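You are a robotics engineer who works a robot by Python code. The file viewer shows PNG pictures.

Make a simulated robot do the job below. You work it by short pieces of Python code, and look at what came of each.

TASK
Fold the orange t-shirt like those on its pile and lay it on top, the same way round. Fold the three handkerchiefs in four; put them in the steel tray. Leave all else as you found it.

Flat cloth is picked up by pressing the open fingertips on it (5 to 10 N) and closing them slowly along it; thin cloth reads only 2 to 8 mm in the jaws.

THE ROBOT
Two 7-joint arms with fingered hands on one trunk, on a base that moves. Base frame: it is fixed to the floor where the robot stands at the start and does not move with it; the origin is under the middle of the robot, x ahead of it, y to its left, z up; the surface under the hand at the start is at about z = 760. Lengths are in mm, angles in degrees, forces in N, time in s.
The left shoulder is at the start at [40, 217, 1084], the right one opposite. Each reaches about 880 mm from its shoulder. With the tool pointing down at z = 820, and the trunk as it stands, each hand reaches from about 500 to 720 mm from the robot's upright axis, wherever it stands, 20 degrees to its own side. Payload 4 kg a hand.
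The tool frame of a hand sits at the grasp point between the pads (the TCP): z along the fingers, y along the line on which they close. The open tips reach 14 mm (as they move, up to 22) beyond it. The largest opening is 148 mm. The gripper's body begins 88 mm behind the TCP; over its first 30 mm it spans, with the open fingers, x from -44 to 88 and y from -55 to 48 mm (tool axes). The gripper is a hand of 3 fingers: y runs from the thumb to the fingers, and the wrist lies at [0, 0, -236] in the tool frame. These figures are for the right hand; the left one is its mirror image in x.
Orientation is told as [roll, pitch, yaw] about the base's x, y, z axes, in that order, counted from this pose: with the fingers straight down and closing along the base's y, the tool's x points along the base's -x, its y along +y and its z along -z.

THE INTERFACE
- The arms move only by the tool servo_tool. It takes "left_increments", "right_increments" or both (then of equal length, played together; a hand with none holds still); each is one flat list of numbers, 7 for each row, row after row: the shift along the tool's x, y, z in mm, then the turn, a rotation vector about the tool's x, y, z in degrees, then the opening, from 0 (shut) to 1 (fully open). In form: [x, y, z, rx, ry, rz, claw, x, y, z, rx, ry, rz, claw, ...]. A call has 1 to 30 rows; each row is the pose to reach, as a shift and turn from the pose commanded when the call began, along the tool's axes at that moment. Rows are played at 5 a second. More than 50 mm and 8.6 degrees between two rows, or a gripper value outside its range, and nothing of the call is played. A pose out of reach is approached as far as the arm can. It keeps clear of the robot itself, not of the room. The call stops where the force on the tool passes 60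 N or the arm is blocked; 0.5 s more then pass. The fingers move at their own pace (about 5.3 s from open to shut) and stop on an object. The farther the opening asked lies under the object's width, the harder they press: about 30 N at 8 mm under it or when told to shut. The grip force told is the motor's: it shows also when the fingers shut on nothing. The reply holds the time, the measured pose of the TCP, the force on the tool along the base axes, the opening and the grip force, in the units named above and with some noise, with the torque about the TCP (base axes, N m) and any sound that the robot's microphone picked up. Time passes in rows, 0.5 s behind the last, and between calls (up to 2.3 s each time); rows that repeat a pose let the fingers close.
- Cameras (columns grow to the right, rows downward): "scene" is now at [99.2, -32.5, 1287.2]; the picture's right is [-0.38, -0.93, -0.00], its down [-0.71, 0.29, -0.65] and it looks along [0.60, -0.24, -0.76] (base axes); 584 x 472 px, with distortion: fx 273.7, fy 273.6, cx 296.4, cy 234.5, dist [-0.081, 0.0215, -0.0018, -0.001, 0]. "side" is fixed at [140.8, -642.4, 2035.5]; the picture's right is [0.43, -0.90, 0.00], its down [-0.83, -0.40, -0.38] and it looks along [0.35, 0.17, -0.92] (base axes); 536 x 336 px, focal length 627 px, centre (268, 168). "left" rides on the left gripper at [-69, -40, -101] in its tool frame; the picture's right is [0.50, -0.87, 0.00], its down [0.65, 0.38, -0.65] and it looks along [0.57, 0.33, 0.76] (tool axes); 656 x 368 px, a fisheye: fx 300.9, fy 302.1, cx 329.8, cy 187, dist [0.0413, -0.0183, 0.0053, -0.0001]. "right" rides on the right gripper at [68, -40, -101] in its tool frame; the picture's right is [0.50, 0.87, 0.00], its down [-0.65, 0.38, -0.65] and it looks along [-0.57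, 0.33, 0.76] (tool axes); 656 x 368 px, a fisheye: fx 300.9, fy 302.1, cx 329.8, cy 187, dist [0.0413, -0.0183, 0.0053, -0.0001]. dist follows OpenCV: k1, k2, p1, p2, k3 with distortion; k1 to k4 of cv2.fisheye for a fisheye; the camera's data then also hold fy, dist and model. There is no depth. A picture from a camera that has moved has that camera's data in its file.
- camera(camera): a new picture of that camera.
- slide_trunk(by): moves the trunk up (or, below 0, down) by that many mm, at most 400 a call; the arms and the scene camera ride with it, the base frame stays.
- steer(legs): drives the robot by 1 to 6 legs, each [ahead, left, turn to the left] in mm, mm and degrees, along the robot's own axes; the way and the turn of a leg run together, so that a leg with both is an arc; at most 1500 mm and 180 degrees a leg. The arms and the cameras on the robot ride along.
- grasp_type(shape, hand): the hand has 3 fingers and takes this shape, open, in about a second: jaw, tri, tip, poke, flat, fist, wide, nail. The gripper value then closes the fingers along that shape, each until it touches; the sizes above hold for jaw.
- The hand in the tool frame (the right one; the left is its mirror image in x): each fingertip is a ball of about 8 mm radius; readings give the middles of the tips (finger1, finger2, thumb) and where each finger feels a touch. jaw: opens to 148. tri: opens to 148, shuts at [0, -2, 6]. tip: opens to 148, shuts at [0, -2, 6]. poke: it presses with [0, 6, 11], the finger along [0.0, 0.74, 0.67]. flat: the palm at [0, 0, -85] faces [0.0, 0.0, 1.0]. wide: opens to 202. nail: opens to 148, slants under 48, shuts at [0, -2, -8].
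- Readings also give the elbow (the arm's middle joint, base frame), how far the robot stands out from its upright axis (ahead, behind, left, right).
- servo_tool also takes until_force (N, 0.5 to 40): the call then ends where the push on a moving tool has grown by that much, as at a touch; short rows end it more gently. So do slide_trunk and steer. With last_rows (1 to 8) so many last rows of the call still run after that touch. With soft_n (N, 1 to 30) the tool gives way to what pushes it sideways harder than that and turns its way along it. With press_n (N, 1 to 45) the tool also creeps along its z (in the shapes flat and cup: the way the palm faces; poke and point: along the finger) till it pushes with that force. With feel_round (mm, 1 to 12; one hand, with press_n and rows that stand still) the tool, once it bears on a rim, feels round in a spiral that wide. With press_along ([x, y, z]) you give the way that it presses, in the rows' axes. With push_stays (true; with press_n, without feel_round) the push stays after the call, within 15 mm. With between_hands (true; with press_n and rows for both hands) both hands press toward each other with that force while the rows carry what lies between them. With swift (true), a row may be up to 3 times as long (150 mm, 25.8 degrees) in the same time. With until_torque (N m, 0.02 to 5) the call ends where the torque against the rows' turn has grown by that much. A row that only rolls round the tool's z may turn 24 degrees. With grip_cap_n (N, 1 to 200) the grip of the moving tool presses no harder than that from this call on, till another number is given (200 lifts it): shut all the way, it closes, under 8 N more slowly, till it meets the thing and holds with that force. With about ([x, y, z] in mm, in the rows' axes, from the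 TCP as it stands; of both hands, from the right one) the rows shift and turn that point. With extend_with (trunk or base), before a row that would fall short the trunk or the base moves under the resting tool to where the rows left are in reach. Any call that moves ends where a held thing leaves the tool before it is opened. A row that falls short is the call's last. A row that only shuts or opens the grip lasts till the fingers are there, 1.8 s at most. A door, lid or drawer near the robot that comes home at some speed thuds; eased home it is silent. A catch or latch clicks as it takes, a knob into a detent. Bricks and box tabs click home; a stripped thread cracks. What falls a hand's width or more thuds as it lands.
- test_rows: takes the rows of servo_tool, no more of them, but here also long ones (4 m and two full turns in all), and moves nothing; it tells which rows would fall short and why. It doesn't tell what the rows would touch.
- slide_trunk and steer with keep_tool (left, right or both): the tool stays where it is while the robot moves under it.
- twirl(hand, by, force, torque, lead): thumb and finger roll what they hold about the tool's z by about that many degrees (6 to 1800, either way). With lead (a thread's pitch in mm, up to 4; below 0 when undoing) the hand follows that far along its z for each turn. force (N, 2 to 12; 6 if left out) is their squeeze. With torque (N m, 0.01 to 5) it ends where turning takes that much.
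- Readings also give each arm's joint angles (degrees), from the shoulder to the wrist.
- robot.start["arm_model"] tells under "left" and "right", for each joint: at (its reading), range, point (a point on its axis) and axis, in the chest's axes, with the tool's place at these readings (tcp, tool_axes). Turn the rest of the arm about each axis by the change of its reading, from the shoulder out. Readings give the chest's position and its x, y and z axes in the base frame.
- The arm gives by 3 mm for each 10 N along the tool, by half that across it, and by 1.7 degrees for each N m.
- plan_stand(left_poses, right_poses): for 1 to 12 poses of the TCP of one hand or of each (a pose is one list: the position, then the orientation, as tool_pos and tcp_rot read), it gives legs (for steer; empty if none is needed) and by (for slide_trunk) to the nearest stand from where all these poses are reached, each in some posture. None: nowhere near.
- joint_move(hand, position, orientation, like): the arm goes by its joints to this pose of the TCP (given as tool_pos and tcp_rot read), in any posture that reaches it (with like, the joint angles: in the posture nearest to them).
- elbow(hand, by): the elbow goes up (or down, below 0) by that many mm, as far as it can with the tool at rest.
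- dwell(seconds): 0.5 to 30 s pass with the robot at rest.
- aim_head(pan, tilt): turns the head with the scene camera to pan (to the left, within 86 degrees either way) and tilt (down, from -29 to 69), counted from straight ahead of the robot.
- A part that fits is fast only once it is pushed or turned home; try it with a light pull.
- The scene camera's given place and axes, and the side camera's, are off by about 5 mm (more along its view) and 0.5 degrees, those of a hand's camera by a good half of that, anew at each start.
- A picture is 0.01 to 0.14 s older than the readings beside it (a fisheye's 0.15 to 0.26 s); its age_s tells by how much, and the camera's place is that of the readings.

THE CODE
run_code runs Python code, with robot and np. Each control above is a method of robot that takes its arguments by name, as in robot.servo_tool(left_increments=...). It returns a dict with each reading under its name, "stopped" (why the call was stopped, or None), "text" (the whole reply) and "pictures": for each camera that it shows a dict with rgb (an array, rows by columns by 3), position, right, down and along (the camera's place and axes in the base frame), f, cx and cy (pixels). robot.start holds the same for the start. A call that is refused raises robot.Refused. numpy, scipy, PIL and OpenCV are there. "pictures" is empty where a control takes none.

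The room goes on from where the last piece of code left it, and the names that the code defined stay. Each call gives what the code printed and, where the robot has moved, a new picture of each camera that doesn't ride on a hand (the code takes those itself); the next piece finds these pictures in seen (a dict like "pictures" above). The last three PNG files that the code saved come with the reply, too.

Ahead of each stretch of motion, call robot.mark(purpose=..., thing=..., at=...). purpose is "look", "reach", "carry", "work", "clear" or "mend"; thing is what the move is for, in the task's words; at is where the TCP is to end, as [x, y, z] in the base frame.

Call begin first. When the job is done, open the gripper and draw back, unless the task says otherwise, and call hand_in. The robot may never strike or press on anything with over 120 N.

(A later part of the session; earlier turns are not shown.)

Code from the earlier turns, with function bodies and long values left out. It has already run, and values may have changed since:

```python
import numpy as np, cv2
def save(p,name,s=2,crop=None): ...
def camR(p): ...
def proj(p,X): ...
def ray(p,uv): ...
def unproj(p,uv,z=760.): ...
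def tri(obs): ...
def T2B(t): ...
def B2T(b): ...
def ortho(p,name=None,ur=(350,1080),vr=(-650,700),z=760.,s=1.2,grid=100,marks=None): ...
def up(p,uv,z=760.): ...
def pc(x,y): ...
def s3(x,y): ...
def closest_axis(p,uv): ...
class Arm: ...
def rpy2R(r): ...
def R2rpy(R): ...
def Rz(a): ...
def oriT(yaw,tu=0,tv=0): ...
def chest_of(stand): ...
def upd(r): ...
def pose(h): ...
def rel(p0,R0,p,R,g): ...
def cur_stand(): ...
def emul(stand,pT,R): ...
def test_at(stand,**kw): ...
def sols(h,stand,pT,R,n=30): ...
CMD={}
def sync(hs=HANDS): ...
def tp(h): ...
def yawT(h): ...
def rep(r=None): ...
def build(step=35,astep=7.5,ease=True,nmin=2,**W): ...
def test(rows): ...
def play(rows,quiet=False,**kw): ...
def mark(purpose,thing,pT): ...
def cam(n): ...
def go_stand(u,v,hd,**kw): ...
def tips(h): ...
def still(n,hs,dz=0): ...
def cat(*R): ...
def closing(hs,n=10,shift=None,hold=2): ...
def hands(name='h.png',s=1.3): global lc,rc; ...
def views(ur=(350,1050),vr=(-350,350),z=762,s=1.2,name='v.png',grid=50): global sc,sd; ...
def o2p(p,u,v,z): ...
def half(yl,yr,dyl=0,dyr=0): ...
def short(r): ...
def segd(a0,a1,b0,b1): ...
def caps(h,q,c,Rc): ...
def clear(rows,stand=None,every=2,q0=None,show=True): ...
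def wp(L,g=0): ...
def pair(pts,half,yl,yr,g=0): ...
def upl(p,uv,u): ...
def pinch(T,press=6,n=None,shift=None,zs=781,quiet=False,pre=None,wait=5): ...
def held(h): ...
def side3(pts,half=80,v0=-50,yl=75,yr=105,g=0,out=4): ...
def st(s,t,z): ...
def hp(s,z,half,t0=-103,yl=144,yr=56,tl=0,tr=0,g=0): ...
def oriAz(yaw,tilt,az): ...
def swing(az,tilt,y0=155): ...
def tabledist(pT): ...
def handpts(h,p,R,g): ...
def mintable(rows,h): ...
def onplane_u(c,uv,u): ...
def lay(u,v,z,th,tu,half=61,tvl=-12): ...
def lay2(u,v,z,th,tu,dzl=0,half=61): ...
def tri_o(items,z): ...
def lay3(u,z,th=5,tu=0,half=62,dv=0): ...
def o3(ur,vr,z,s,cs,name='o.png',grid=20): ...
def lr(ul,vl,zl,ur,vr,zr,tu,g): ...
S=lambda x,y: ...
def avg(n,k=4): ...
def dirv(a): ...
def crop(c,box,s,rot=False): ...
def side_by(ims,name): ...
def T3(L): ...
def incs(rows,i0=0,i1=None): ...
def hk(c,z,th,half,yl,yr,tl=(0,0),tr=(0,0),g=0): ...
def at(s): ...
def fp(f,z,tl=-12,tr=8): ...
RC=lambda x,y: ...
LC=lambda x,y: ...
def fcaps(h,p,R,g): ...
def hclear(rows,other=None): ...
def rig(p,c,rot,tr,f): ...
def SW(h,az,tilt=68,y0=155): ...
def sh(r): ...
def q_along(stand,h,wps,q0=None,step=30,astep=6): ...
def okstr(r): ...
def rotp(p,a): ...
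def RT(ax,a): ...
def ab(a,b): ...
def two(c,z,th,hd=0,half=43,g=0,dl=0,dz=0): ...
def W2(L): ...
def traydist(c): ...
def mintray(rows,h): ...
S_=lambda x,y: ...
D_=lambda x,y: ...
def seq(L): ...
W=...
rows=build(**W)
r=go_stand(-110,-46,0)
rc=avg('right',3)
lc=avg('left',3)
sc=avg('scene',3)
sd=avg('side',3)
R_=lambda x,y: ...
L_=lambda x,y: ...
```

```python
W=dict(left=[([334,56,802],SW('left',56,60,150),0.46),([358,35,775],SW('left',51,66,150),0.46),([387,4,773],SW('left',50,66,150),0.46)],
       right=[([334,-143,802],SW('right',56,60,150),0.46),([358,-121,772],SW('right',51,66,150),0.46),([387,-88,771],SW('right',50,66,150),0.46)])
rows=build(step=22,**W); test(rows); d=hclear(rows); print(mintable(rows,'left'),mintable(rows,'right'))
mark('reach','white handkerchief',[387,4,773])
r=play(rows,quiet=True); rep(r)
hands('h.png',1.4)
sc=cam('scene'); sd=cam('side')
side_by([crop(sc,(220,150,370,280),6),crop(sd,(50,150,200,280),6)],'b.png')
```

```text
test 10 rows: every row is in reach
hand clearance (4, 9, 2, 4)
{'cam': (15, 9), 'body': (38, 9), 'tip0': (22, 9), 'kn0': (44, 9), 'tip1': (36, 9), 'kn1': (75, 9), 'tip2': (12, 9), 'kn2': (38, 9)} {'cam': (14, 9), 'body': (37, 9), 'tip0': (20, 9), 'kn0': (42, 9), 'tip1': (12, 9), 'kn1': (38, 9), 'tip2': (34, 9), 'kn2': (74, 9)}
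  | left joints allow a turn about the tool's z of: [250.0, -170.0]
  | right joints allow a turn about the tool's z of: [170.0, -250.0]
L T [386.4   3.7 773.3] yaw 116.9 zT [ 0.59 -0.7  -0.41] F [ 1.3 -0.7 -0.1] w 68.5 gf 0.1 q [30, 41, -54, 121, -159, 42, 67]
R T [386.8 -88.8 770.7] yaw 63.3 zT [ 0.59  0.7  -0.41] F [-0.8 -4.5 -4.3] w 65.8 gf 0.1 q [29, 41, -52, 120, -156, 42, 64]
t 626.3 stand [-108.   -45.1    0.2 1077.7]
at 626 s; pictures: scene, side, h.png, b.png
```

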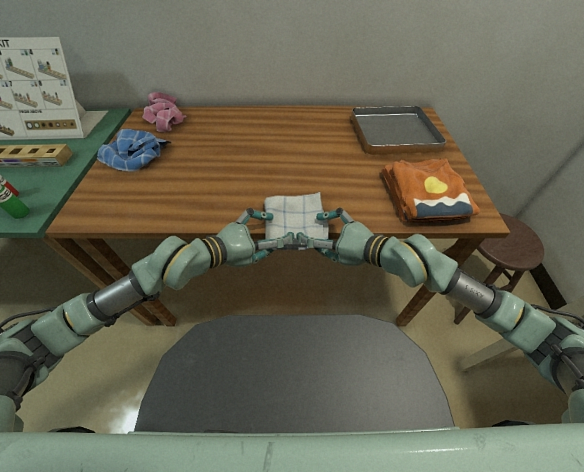

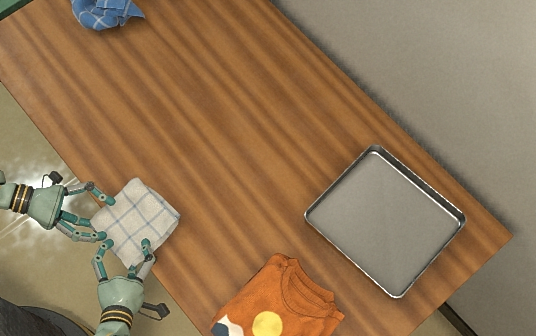

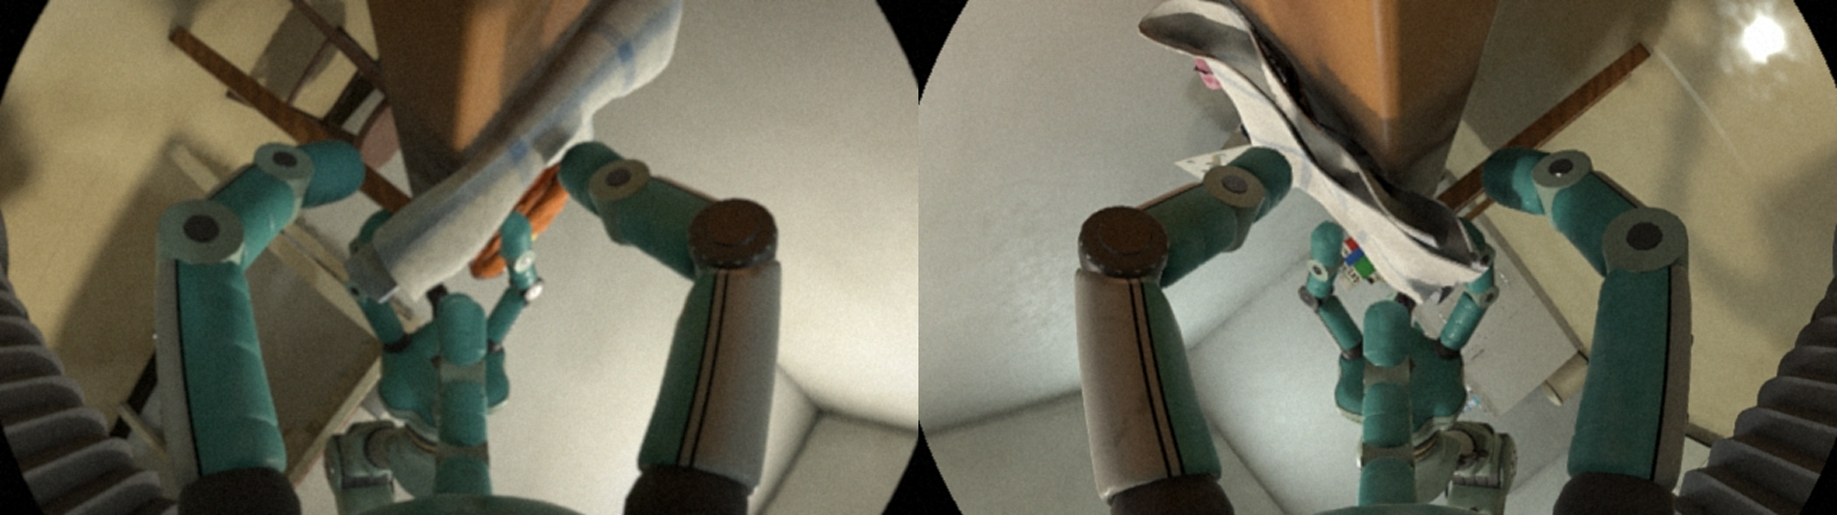

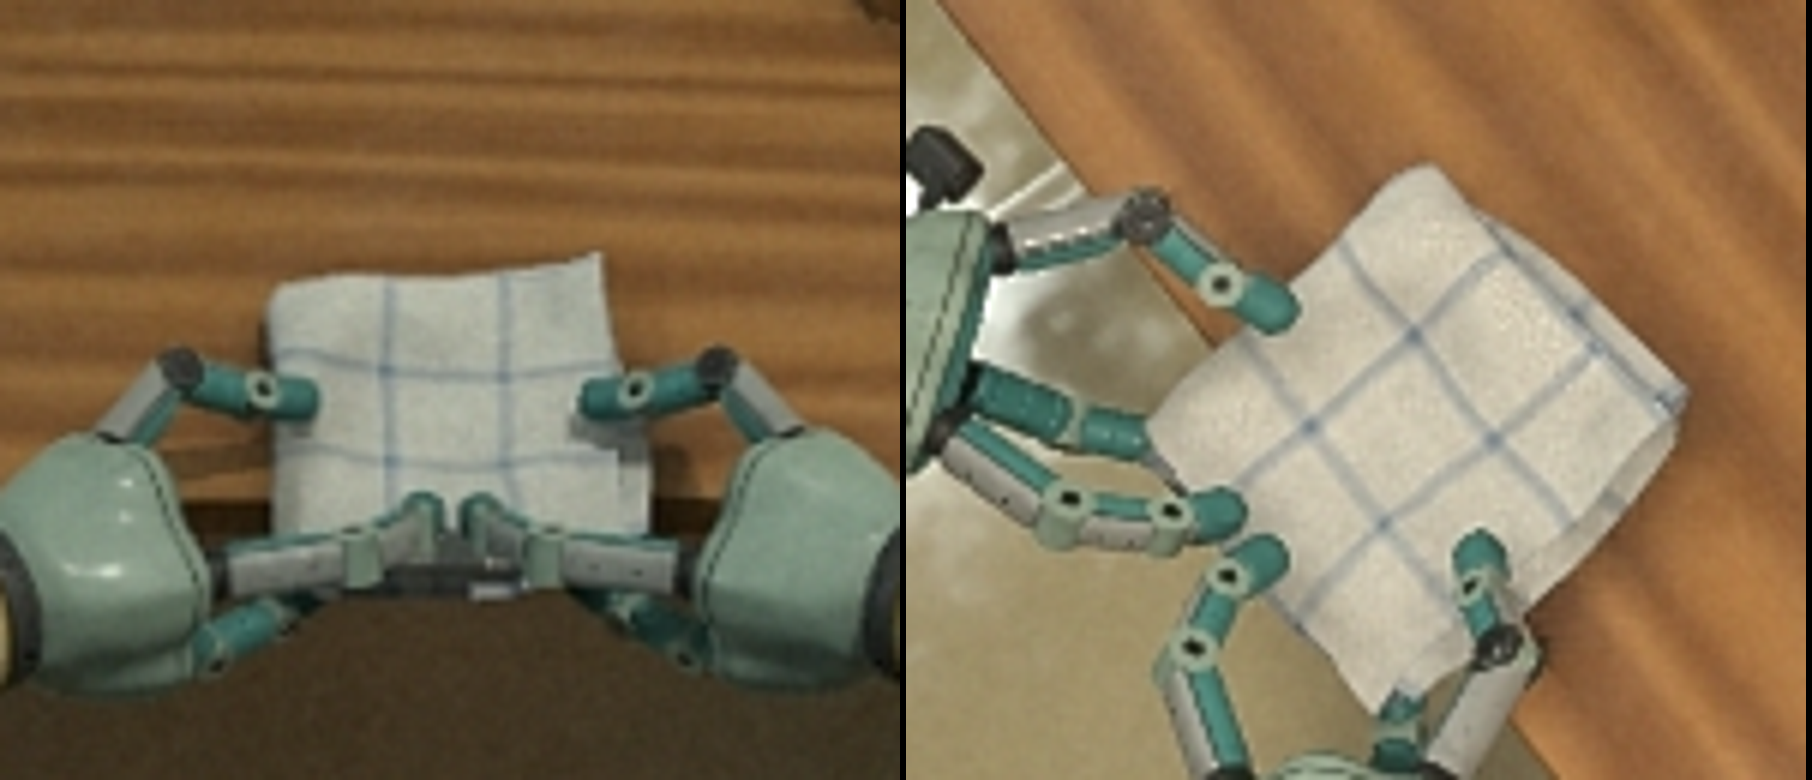

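```python
def sandwich_close(vl,vr,zl,zr,g0=0.46,u0=387,u1=392,z1=783,dv=2,N=13):
    out={}
    for h,v,z,s in (('left',vl,zl,-1),('right',vr,zr,1)):
        R=CMD[h][1]; o=[]
        for i in range(N+2):
            f=min(1,(i+1)/N)
            o.append((T2B(np.array([u0+(u1-u0)*f,v+s*dv*f,np.interp(f,[0,0.3,1],[z,z1-3,z1])])),R,g0*(1-f)))
        out[h]=o
    return out
rows=sandwich_close(4,-88,773,771)
mark('reach','white handkerchief',[392,2,783])
r=play(rows,quiet=True); rep(r)
hands('h1.png',1.2)
if held('left') and held('right'):
    L=[two((402,-42),820,0,0,half=44),two((440,-42),890,3,0,half=44),two((490,-42),950,6,0,half=44)]
    rows=build(step=22,**W2(L)); test(rows)
    mark('carry','white handkerchief',L[-1][0][0])
    r=play(rows,quiet=True); rep(r)
    hands('h.png',1.2)
    sc=cam('scene'); sd=cam('side')
    side_by([crop(sc,(220,80,370,230),5),crop(sd,(80,110,230,260),5)],'b.png')
```

```text
| left_mean force: [0.15, -1.81, 0.16]
  | right_mean force: [-2.34, -3.48, -4.13]
  | left joints allow a turn about the tool's z of: [250.0, -170.0]
  | right joints allow a turn about the tool's z of: [170.0, -250.0]
L T [391.8   1.8 783.3] yaw 116.8 zT [ 0.59 -0.7  -0.41] F [ 0.8 -1.7  0.2] w 15.4 gf 30.1 q [32, 41, -53, 121, -158, 44, 67]
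R T [391.8 -86.6 783.1] yaw 63.3 zT [ 0.59  0.7  -0.41] F [-0.7 -4.1 -4. ] w 17.4 gf 29.9 q [31, 41, -52, 121, -156, 44, 66]
t 631.4 stand [-108.   -45.1    0.2 1077.8]
test 11 rows: every row is in reach
  | left joints allow a turn about the tool's z of: [320.0, -150.0]
  | right joints allow a turn about the tool's z of: [150.0, -320.0]
L T [489.6   2.  950.5] yaw 115.6 zT [ 0.54 -0.7  -0.47] F [ 0.2 -1.2 -0.4] w 15.4 gf 29.9 q [62, 37, -52, 109, -133, 63, 58]
R T [489.6 -86.5 950.1] yaw 64.4 zT [ 0.54  0.7  -0.46] F [-1.3 -4.  -4.3] w 17.4 gf 30.4 q [62, 37, -51, 109, -132, 62, 57]
t 634.1 stand [-108.   -45.1    0.2 1077.9]
at 635 s; pictures: scene, side, h1.png, h.png, b.png
```

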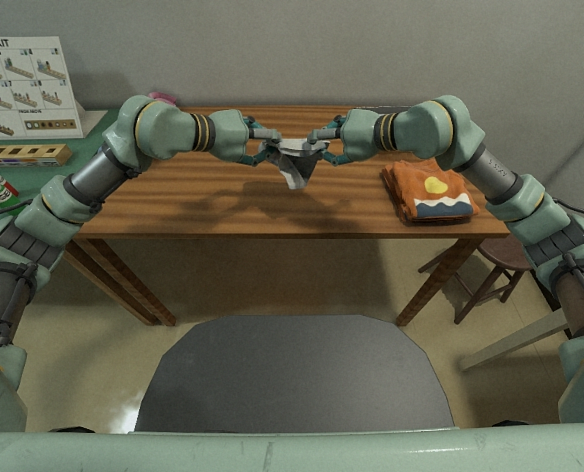

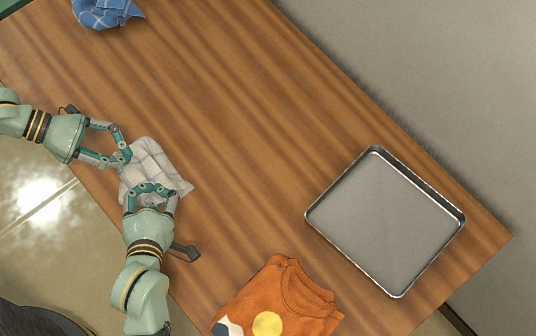

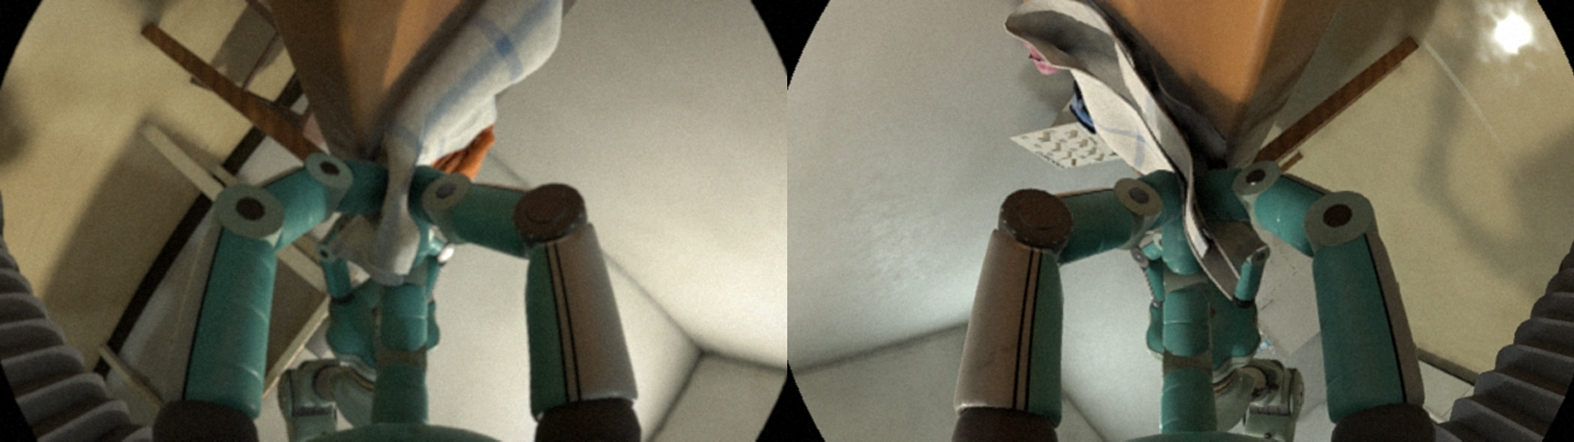

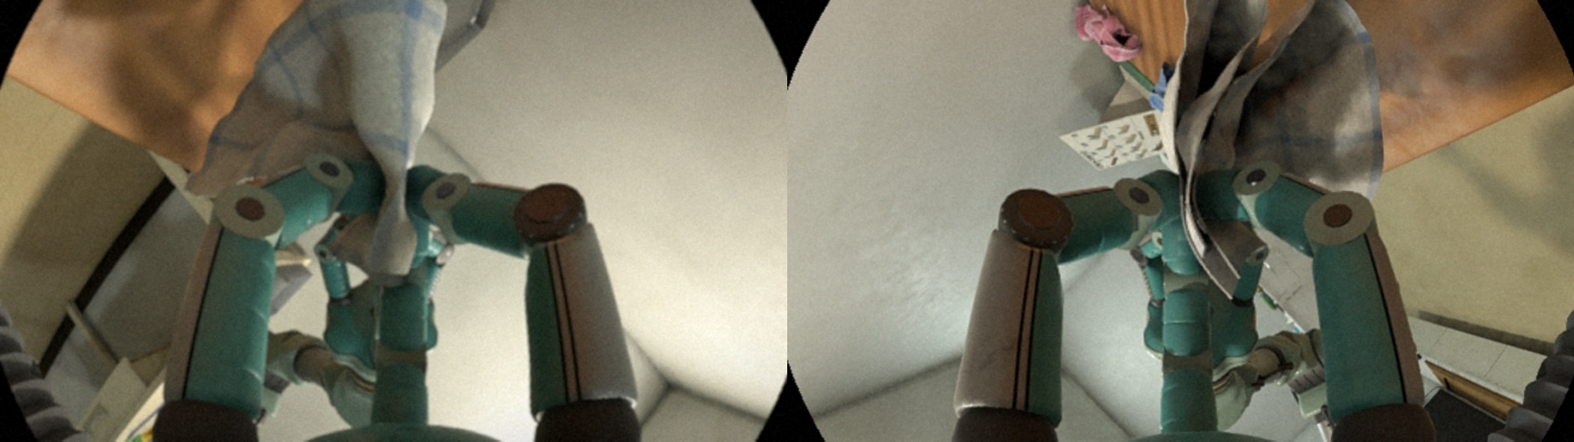

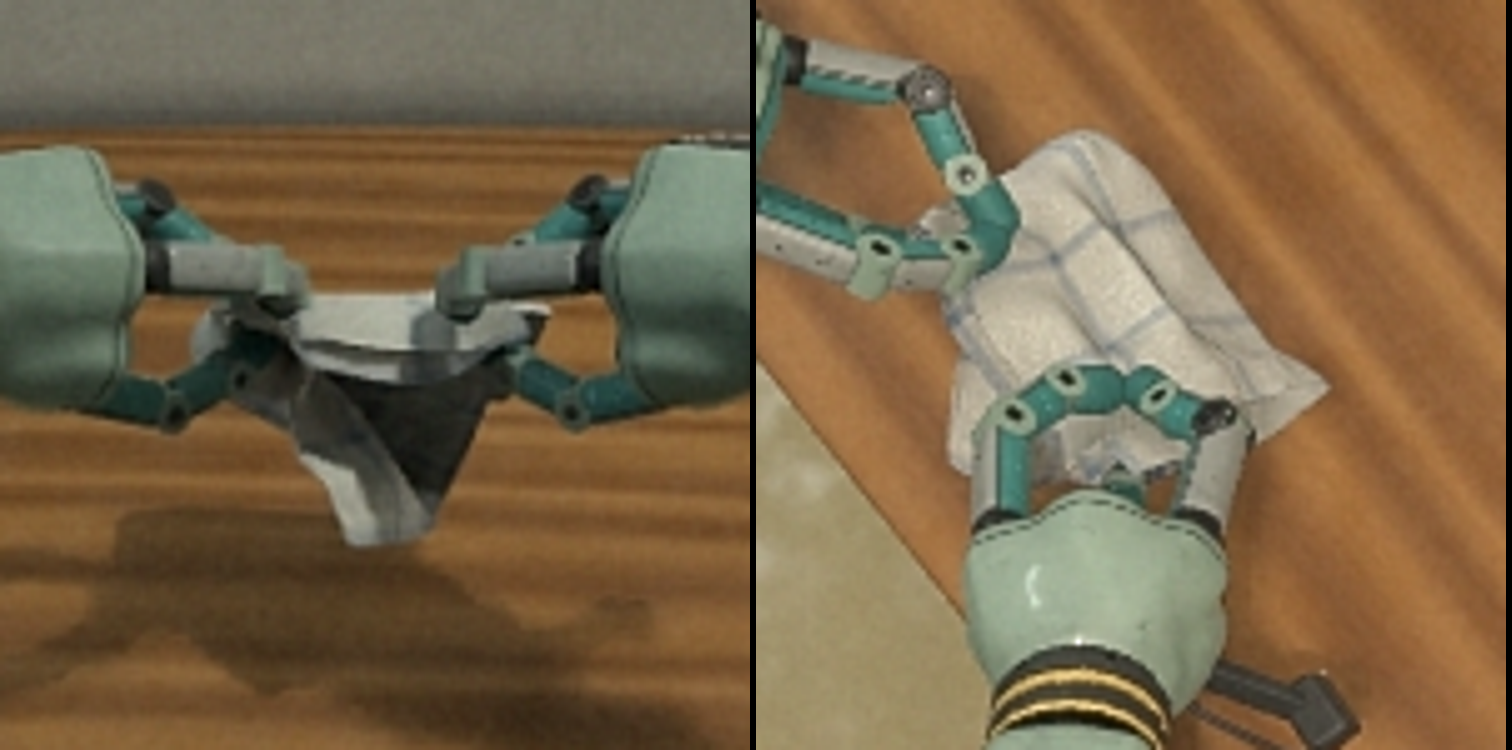

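```python
rc=avg('right',3); lc=avg('left',3); sc=avg('scene',3); sd=avg('side',3)
side_by([crop(rc,(230,0,530,220),3),crop(lc,(130,0,430,220),3)],'c1.png')
side_by([crop(sc,(255,125,335,200),10),crop(sd,(110,125,200,215),8.33)],'c2.png')
```

```text
at 635 s; pictures: c1.png, c2.png
```

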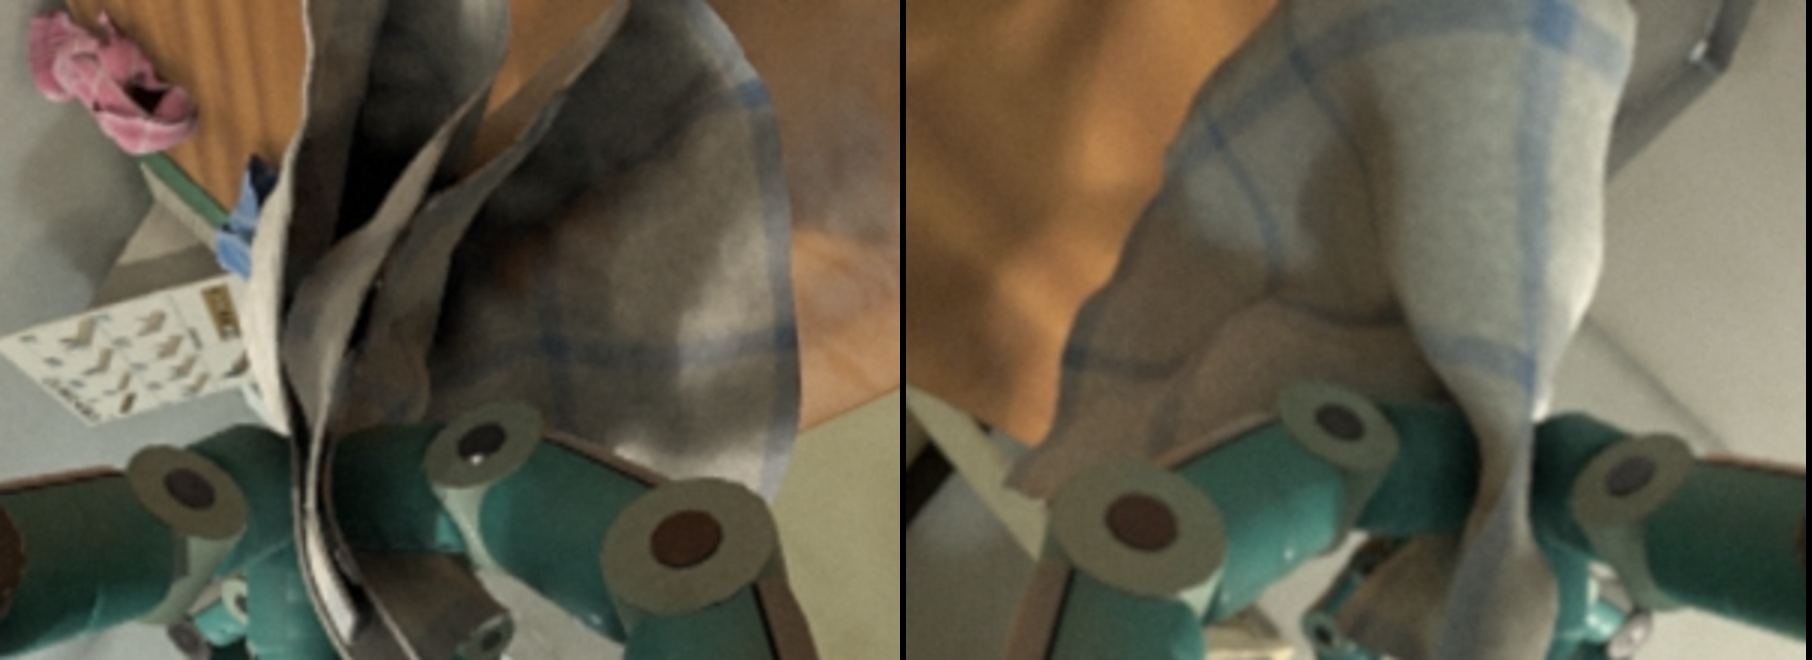

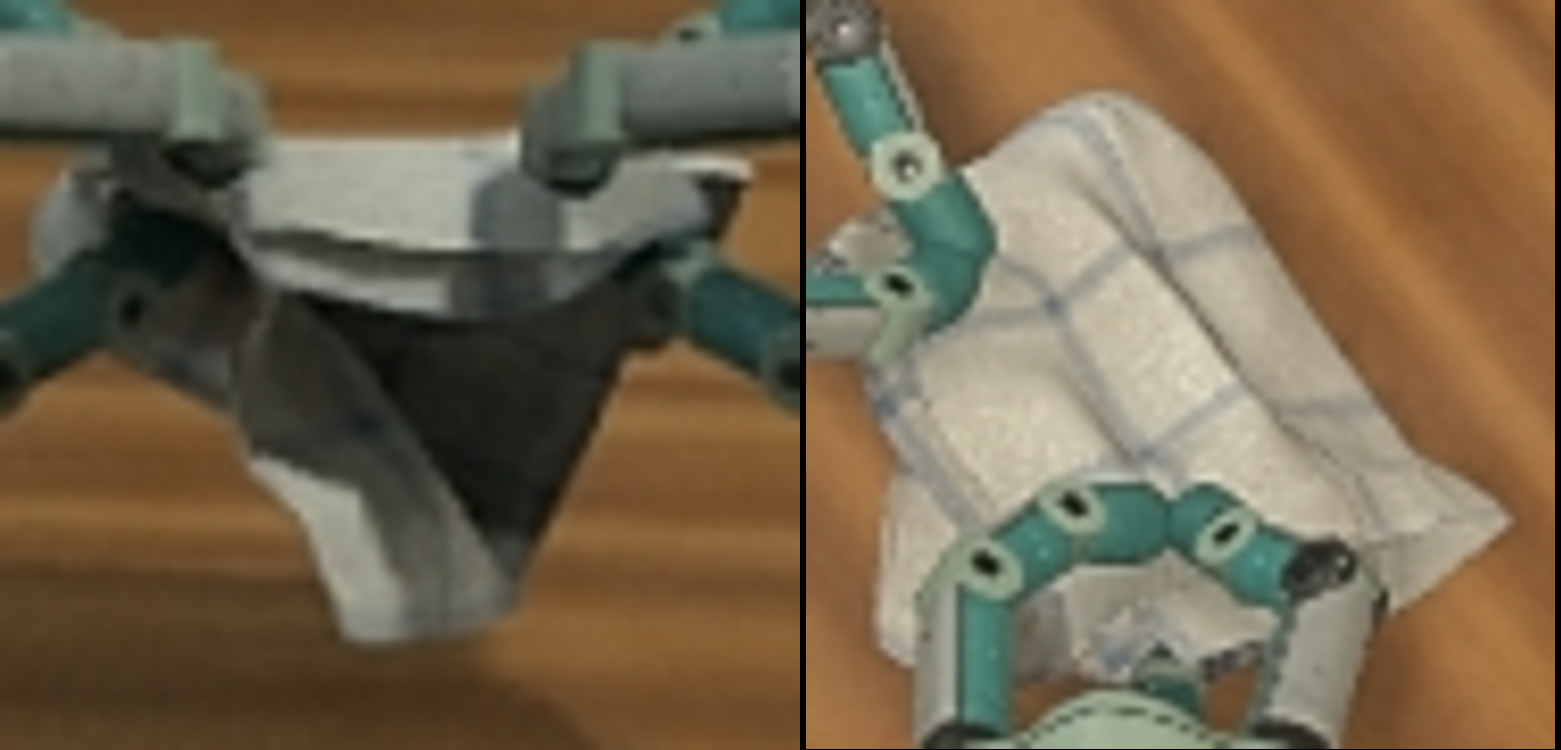

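```python
print('dangling corner',T3([(sc,(289.5,189)),(lc,(164.7,161.7))]),T3([(sc,(289.5,189)),(sd,(118.9,203.6))]))
print('blue on edge',T3([(rc,(230+790/3,350/3)),(lc,(130+(1065-906)/3,352/3))]))
print('blue2 on edge',T3([(rc,(230+765/3,95/3)),(lc,(130+(1200-906)/3,95/3))]))
for z in (930,900,870,850):
    print(z,np.round(up(sd,(110+(1110-806)/8.33,125+92/8.33),z)),np.round(up(sd,(110+(1512-806)/8.33,125+520/8.33),z)),np.round(up(sd,(110+(1255-806)/8.33,125+232/8.33),z)), np.round(up(sc,(255+520/10,125+600/10),z)))
```

```text
dangling corner (array([431., -27., 876.]), [3.6, 3.6]) (array([433., -27., 867.]), [2.9, 2.9])
blue on edge (array([454., -52., 854.]), [2.0, 2.0])
blue2 on edge (array([506., -58., 821.]), [14.7, 14.7])
930 [[552.  21. 930.]] [[ 557. -125.  930.]] [[556. -30. 930.]] [[379. -60. 930.]]
900 [[556.  36. 900.]] [[ 561. -114.  900.]] [[560. -16. 900.]] [[412. -62. 900.]]
870 [[561.  51. 870.]] [[ 566. -102.  870.]] [[565.  -2. 870.]] [[445. -63. 870.]]
850 [[564.  61. 850.]] [[569. -95. 850.]] [[568.   7. 850.]] [[467. -64. 850.]]
at 635 s; pictures: none, as the robot has not moved
```

```python
mark('carry','white handkerchief',[738,-330,950])
r=go_stand(141,-385,0); rep(r)
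L=[two(ab(-40,-40),935,3,3,half=44),two(ab(15,-66),890,0,5,half=44),two(ab(14,-60),866,0,5,half=44),two(ab(-2,-30),846,3,5,half=44),two(ab(-20,-4),826,8,5,half=44),two(ab(-36,12),806,14,5,half=44)]
rows=build(step=18,**W2(L)); test(rows); clear(rows); print(mintray(rows,'left'),mintray(rows,'right'))
```

```text
L T [ 739.5 -340.8  949.9] yaw 115.2 zT [ 0.54 -0.7  -0.47] F [ 0.4 -1.4 -0.2] w 15.4 gf 29.8 q [62, 37, -52, 109, -133, 63, 58]
R T [ 738.9 -429.5  949.7] yaw 64.2 zT [ 0.54  0.7  -0.47] F [-1.1 -3.7 -4. ] w 17.4 gf 30.4 q [62, 37, -52, 109, -132, 63, 57]
t 637.7 stand [ 138.8 -381.3   -0.2 1077.9]
L T [ 739.5 -340.8  949.9] yaw 115.2 zT [ 0.54 -0.7  -0.47] F [ 0.4 -1.4 -0.2] w 15.4 gf 29.8 q [62, 37, -52, 109, -133, 63, 58]
R T [ 738.9 -429.5  949.7] yaw 64.2 zT [ 0.54  0.7  -0.47] F [-1.1 -3.7 -4. ] w 17.4 gf 30.4 q [62, 37, -52, 109, -132, 63, 57]
t 637.7 stand [ 138.8 -381.3   -0.2 1077.9]
test 18 rows: every row is in reach
clearance (43, 16, 'palm', 'palm') ik err 0.5 {'left': [54, 30, -55, 86, -127, 51, 49], 'right': [58, 27, -56, 75, -108, 54, 24]}
{'cam': (32, 17), 'body': (16, 17), 'tip0': (35, 17), 'kn0': (39, 17), 'tip1': (37, 17), 'kn1': (62, 17), 'tip2': (26, 17), 'kn2': (11, 17)} {'cam': (24, 17), 'body': (19, 17), 'tip0': (35, 17), 'kn0': (54, 17), 'tip1': (26, 17), 'kn1': (11, 17), 'tip2': (37, 17), 'kn2': (62, 17)}
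at 638 s; pictures: scene, side
```

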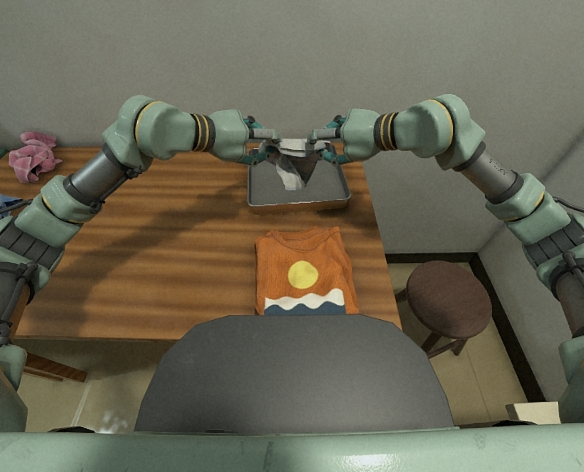

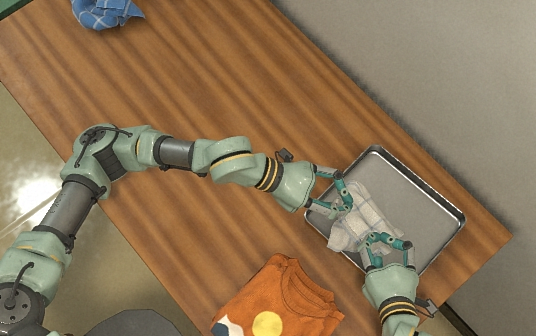

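```python
rows=build(step=18,**W2(L[:4]))
mark('carry','white handkerchief',L[-1][0][0])
r=play(rows,quiet=True); rep(r)
sc=avg('scene',2); sd=avg('side',2); hands('h.png',1.3)
side_by([crop(sc,(235,110,375,220),7),crop(sd,(295,135,475,305),4.53)],'b.png')
```

```text
| left joints allow a turn about the tool's z of: [310.0, -160.0]
  | right joints allow a turn about the tool's z of: [190.0, -180.0]
L T [ 834.7 -368.8  846.6] yaw 121.3 zT [ 0.63 -0.65 -0.44] F [ 0.6 -1.6  0.1] w 15.4 gf 30.2 q [56, 24, -54, 84, -136, 47, 50]
R T [ 842.1 -456.8  846.3] yaw 68.7 zT [ 0.5   0.75 -0.44] F [-0.7 -4.2 -4.4] w 17.4 gf 30.2 q [58, 28, -50, 72, -104, 52, 11]
t 642.8 stand [ 138.8 -381.4   -0.2 1077.9]
at 643 s; pictures: scene, side, h.png, b.png
```

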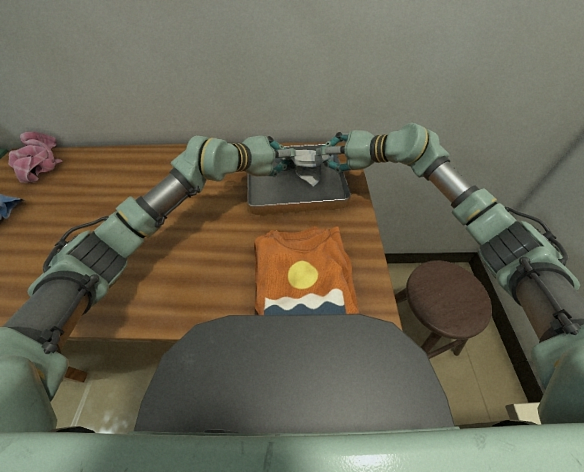

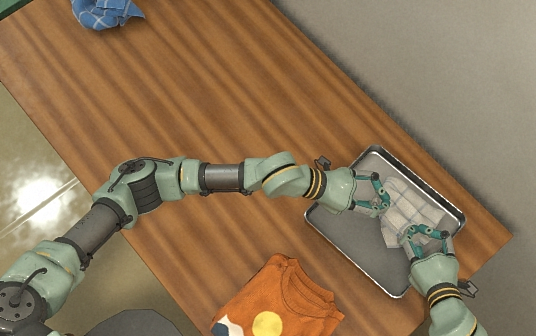

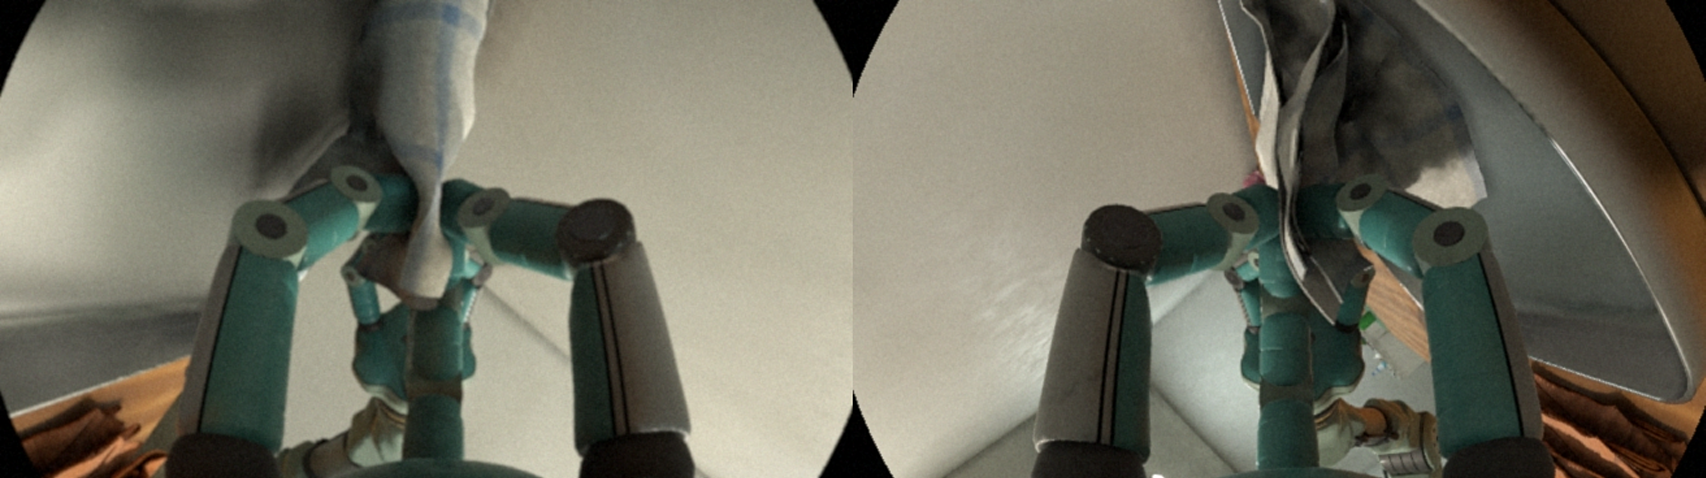

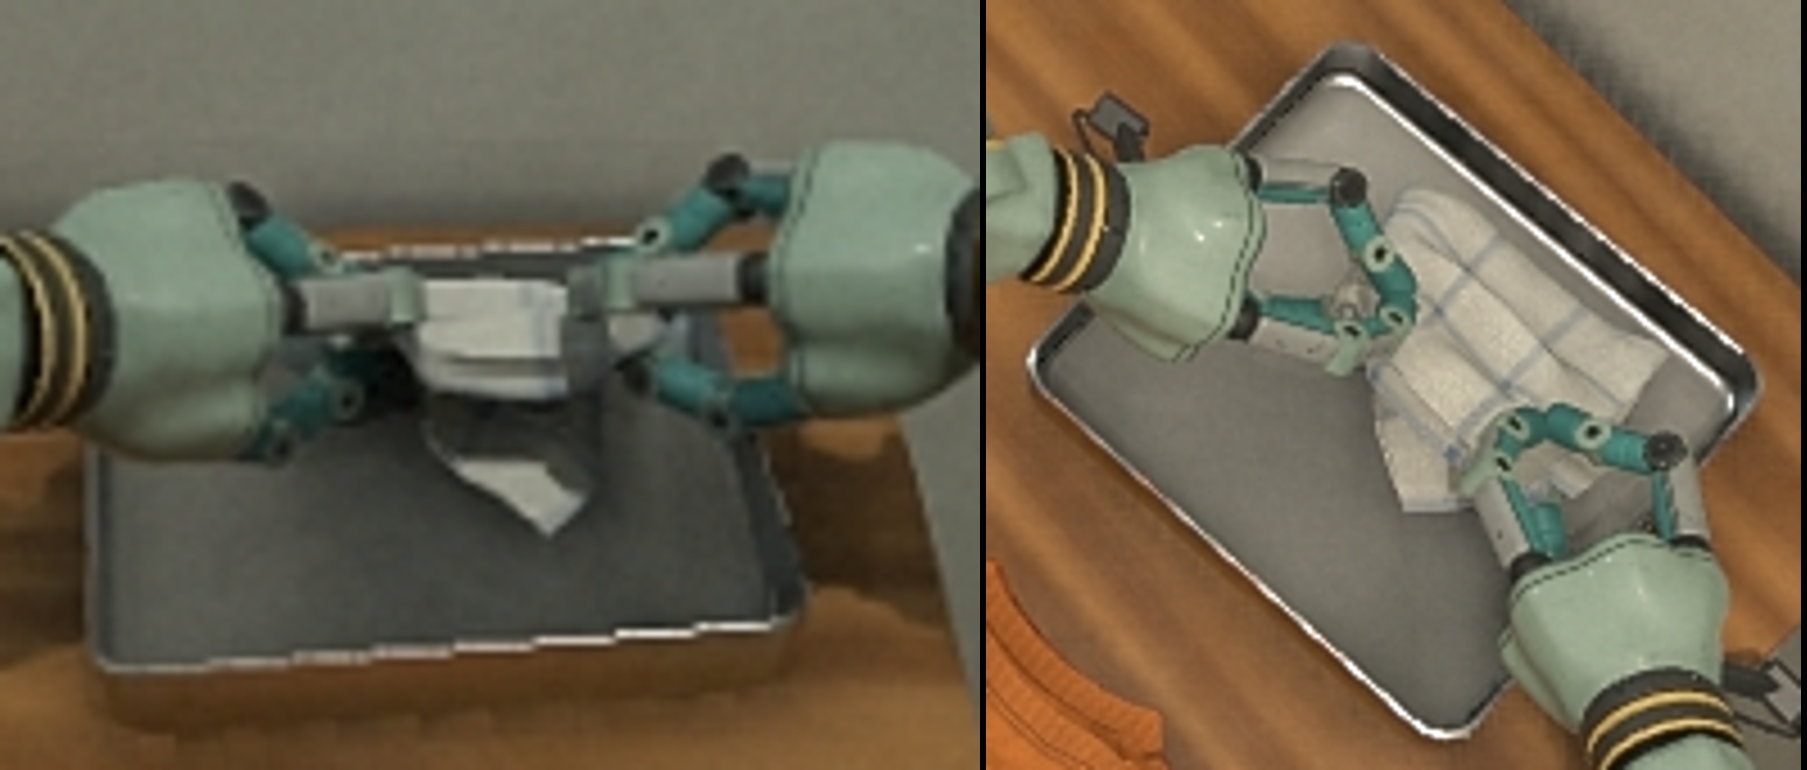

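```python
print(np.round(up(sc,(235+548/7,110+535/7),764)),np.round(up(sd,(295+(1402-986)/4.53,135+510/4.53),764)))
L=[two(ab(-20,0),826,8,5,half=44),two(ab(-36,20),804,14,5,half=44)]
rows=build(step=14,**W2(L)); test(rows); print(mintray(rows,'left'),mintray(rows,'right'))
r=play(rows,quiet=True); rep(r)
sc=avg('scene',2); sd=avg('side',2); hands('h.png',1.3)
side_by([crop(sc,(235,110,375,220),7),crop(sd,(295,135,475,305),4.53)],'b.png')
```

```text
[[ 806. -429.  764.]] [[ 802. -431.  764.]]
test 8 rows: every row is in reach
{'cam': (30, 7), 'body': (15, 7), 'tip0': (33, 7), 'kn0': (34, 7), 'tip1': (35, 7), 'kn1': (60, 7), 'tip2': (24, 7), 'kn2': (8, 7)} {'cam': (16, 7), 'body': (20, 7), 'tip0': (33, 7), 'kn0': (59, 7), 'tip1': (24, 7), 'kn1': (9, 7), 'tip2': (35, 7), 'kn2': (60, 7)}
  | left_touch: [[-46.0, 19.6, -58.1], -, -]
  | left joints allow a turn about the tool's z of: [320.0, -160.0]
  | right joints allow a turn about the tool's z of: [180.0, -200.0]
L T [ 796.6 -323.3  806.4] yaw 119.7 zT [ 0.53 -0.65 -0.54] F [ 1.1 -3.   4.2] w 15.4 gf 30.4 q [53, 31, -55, 88, -127, 51, 50]
R T [ 803.4 -409.7  804.6] yaw 70.4 zT [ 0.41  0.74 -0.53] F [-1.1 -3.2 -4. ] w 17.4 gf 30.2 q [57, 26, -55, 76, -111, 54, 27]
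t 645.0 stand [ 138.8 -381.4   -0.2 1078. ]
at 645 s; pictures: scene, side, h.png, b.png
```

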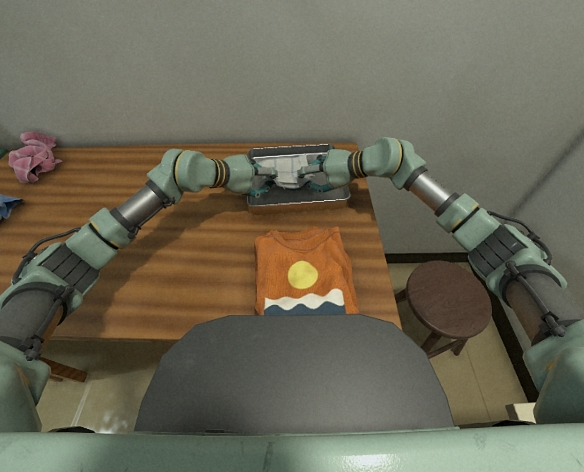

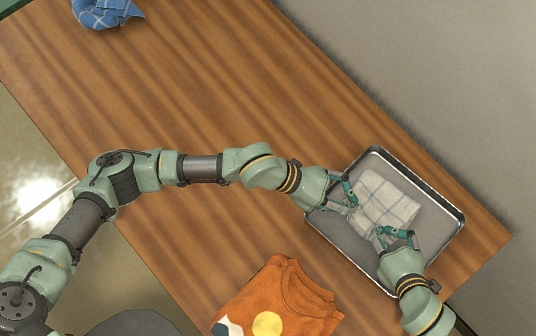

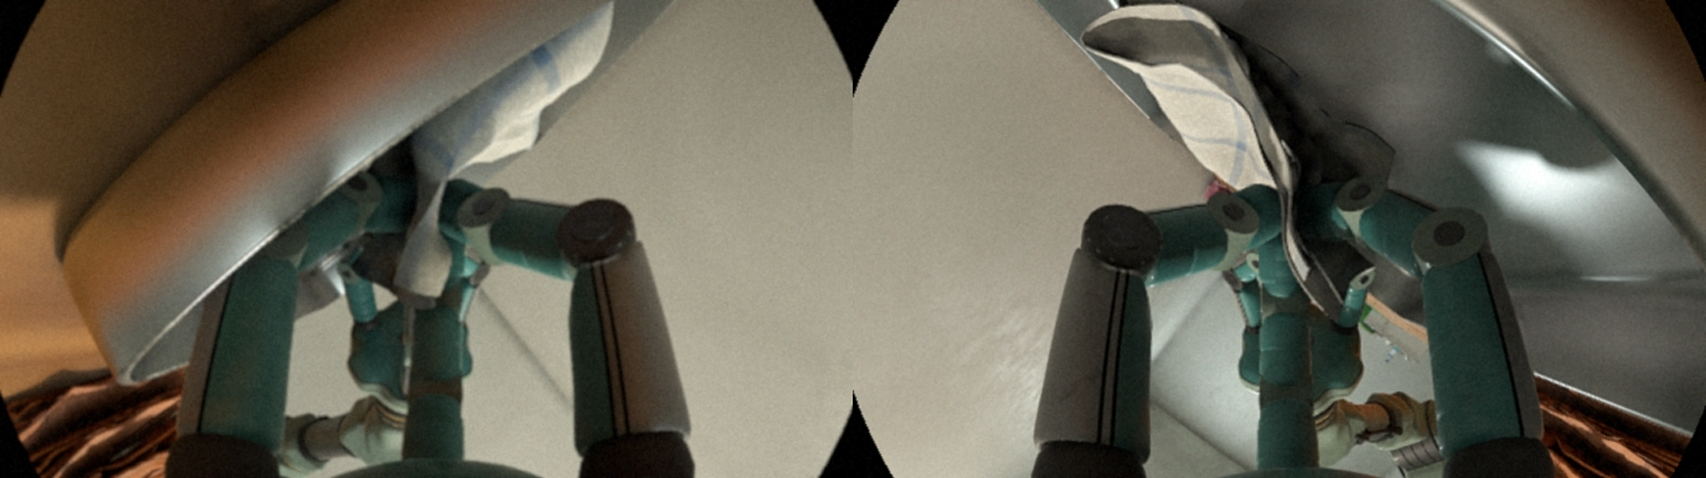

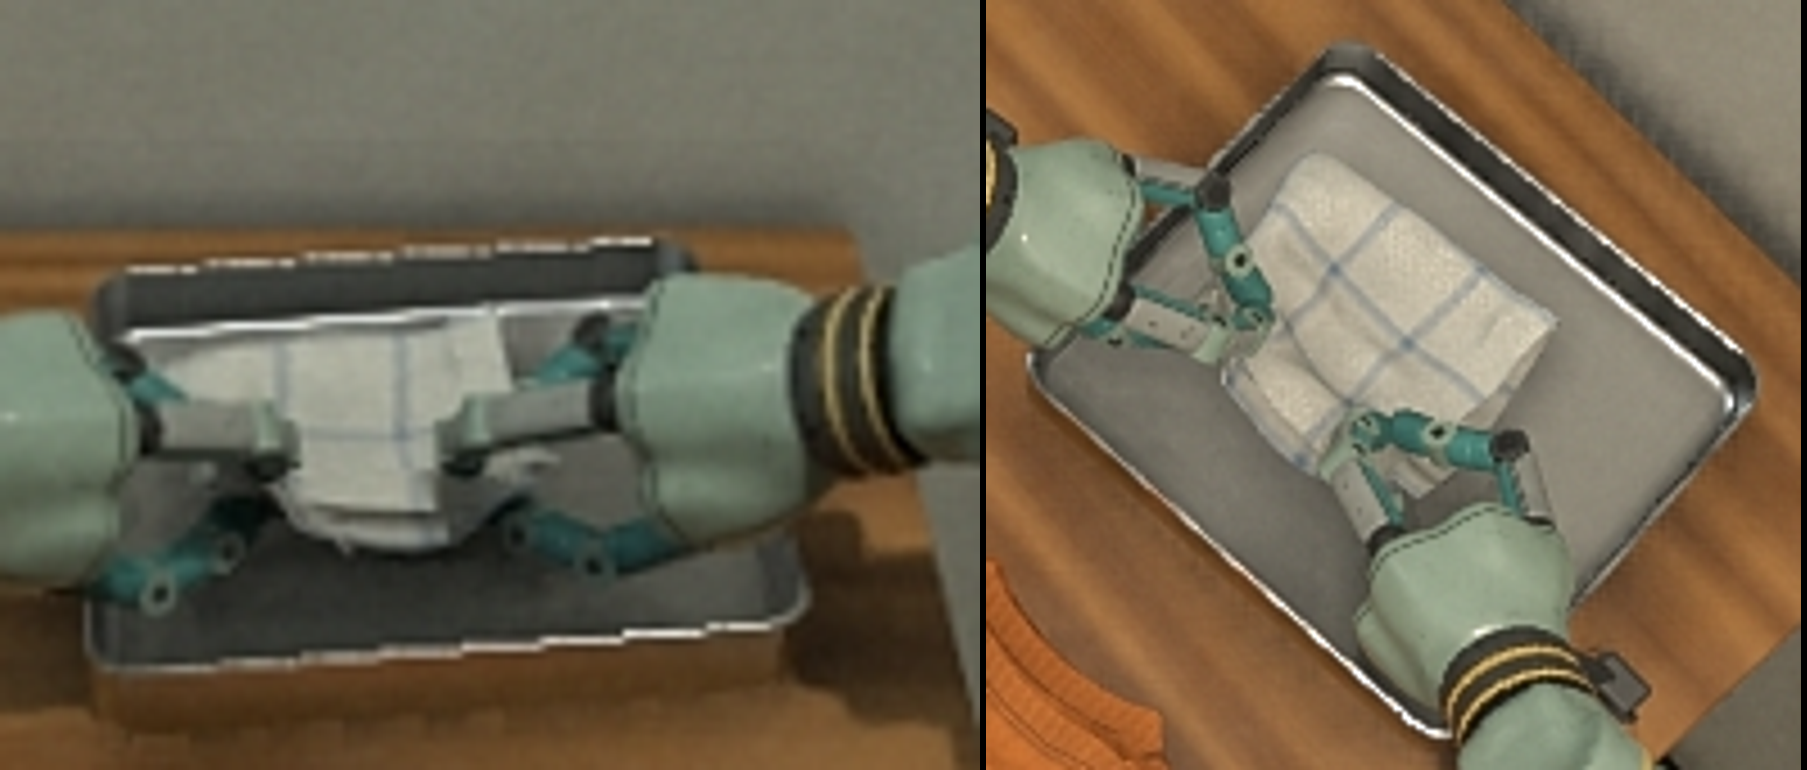

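```python
rc=avg('right',3)
save(crop(rc,(250,0,480,240),4),'c1.png',1)
o3((720,940),(-500,-260),764,2.5,[rc,sd],'o.png',20)
```

```text
at 645 s; pictures: c1.png, o.png
```

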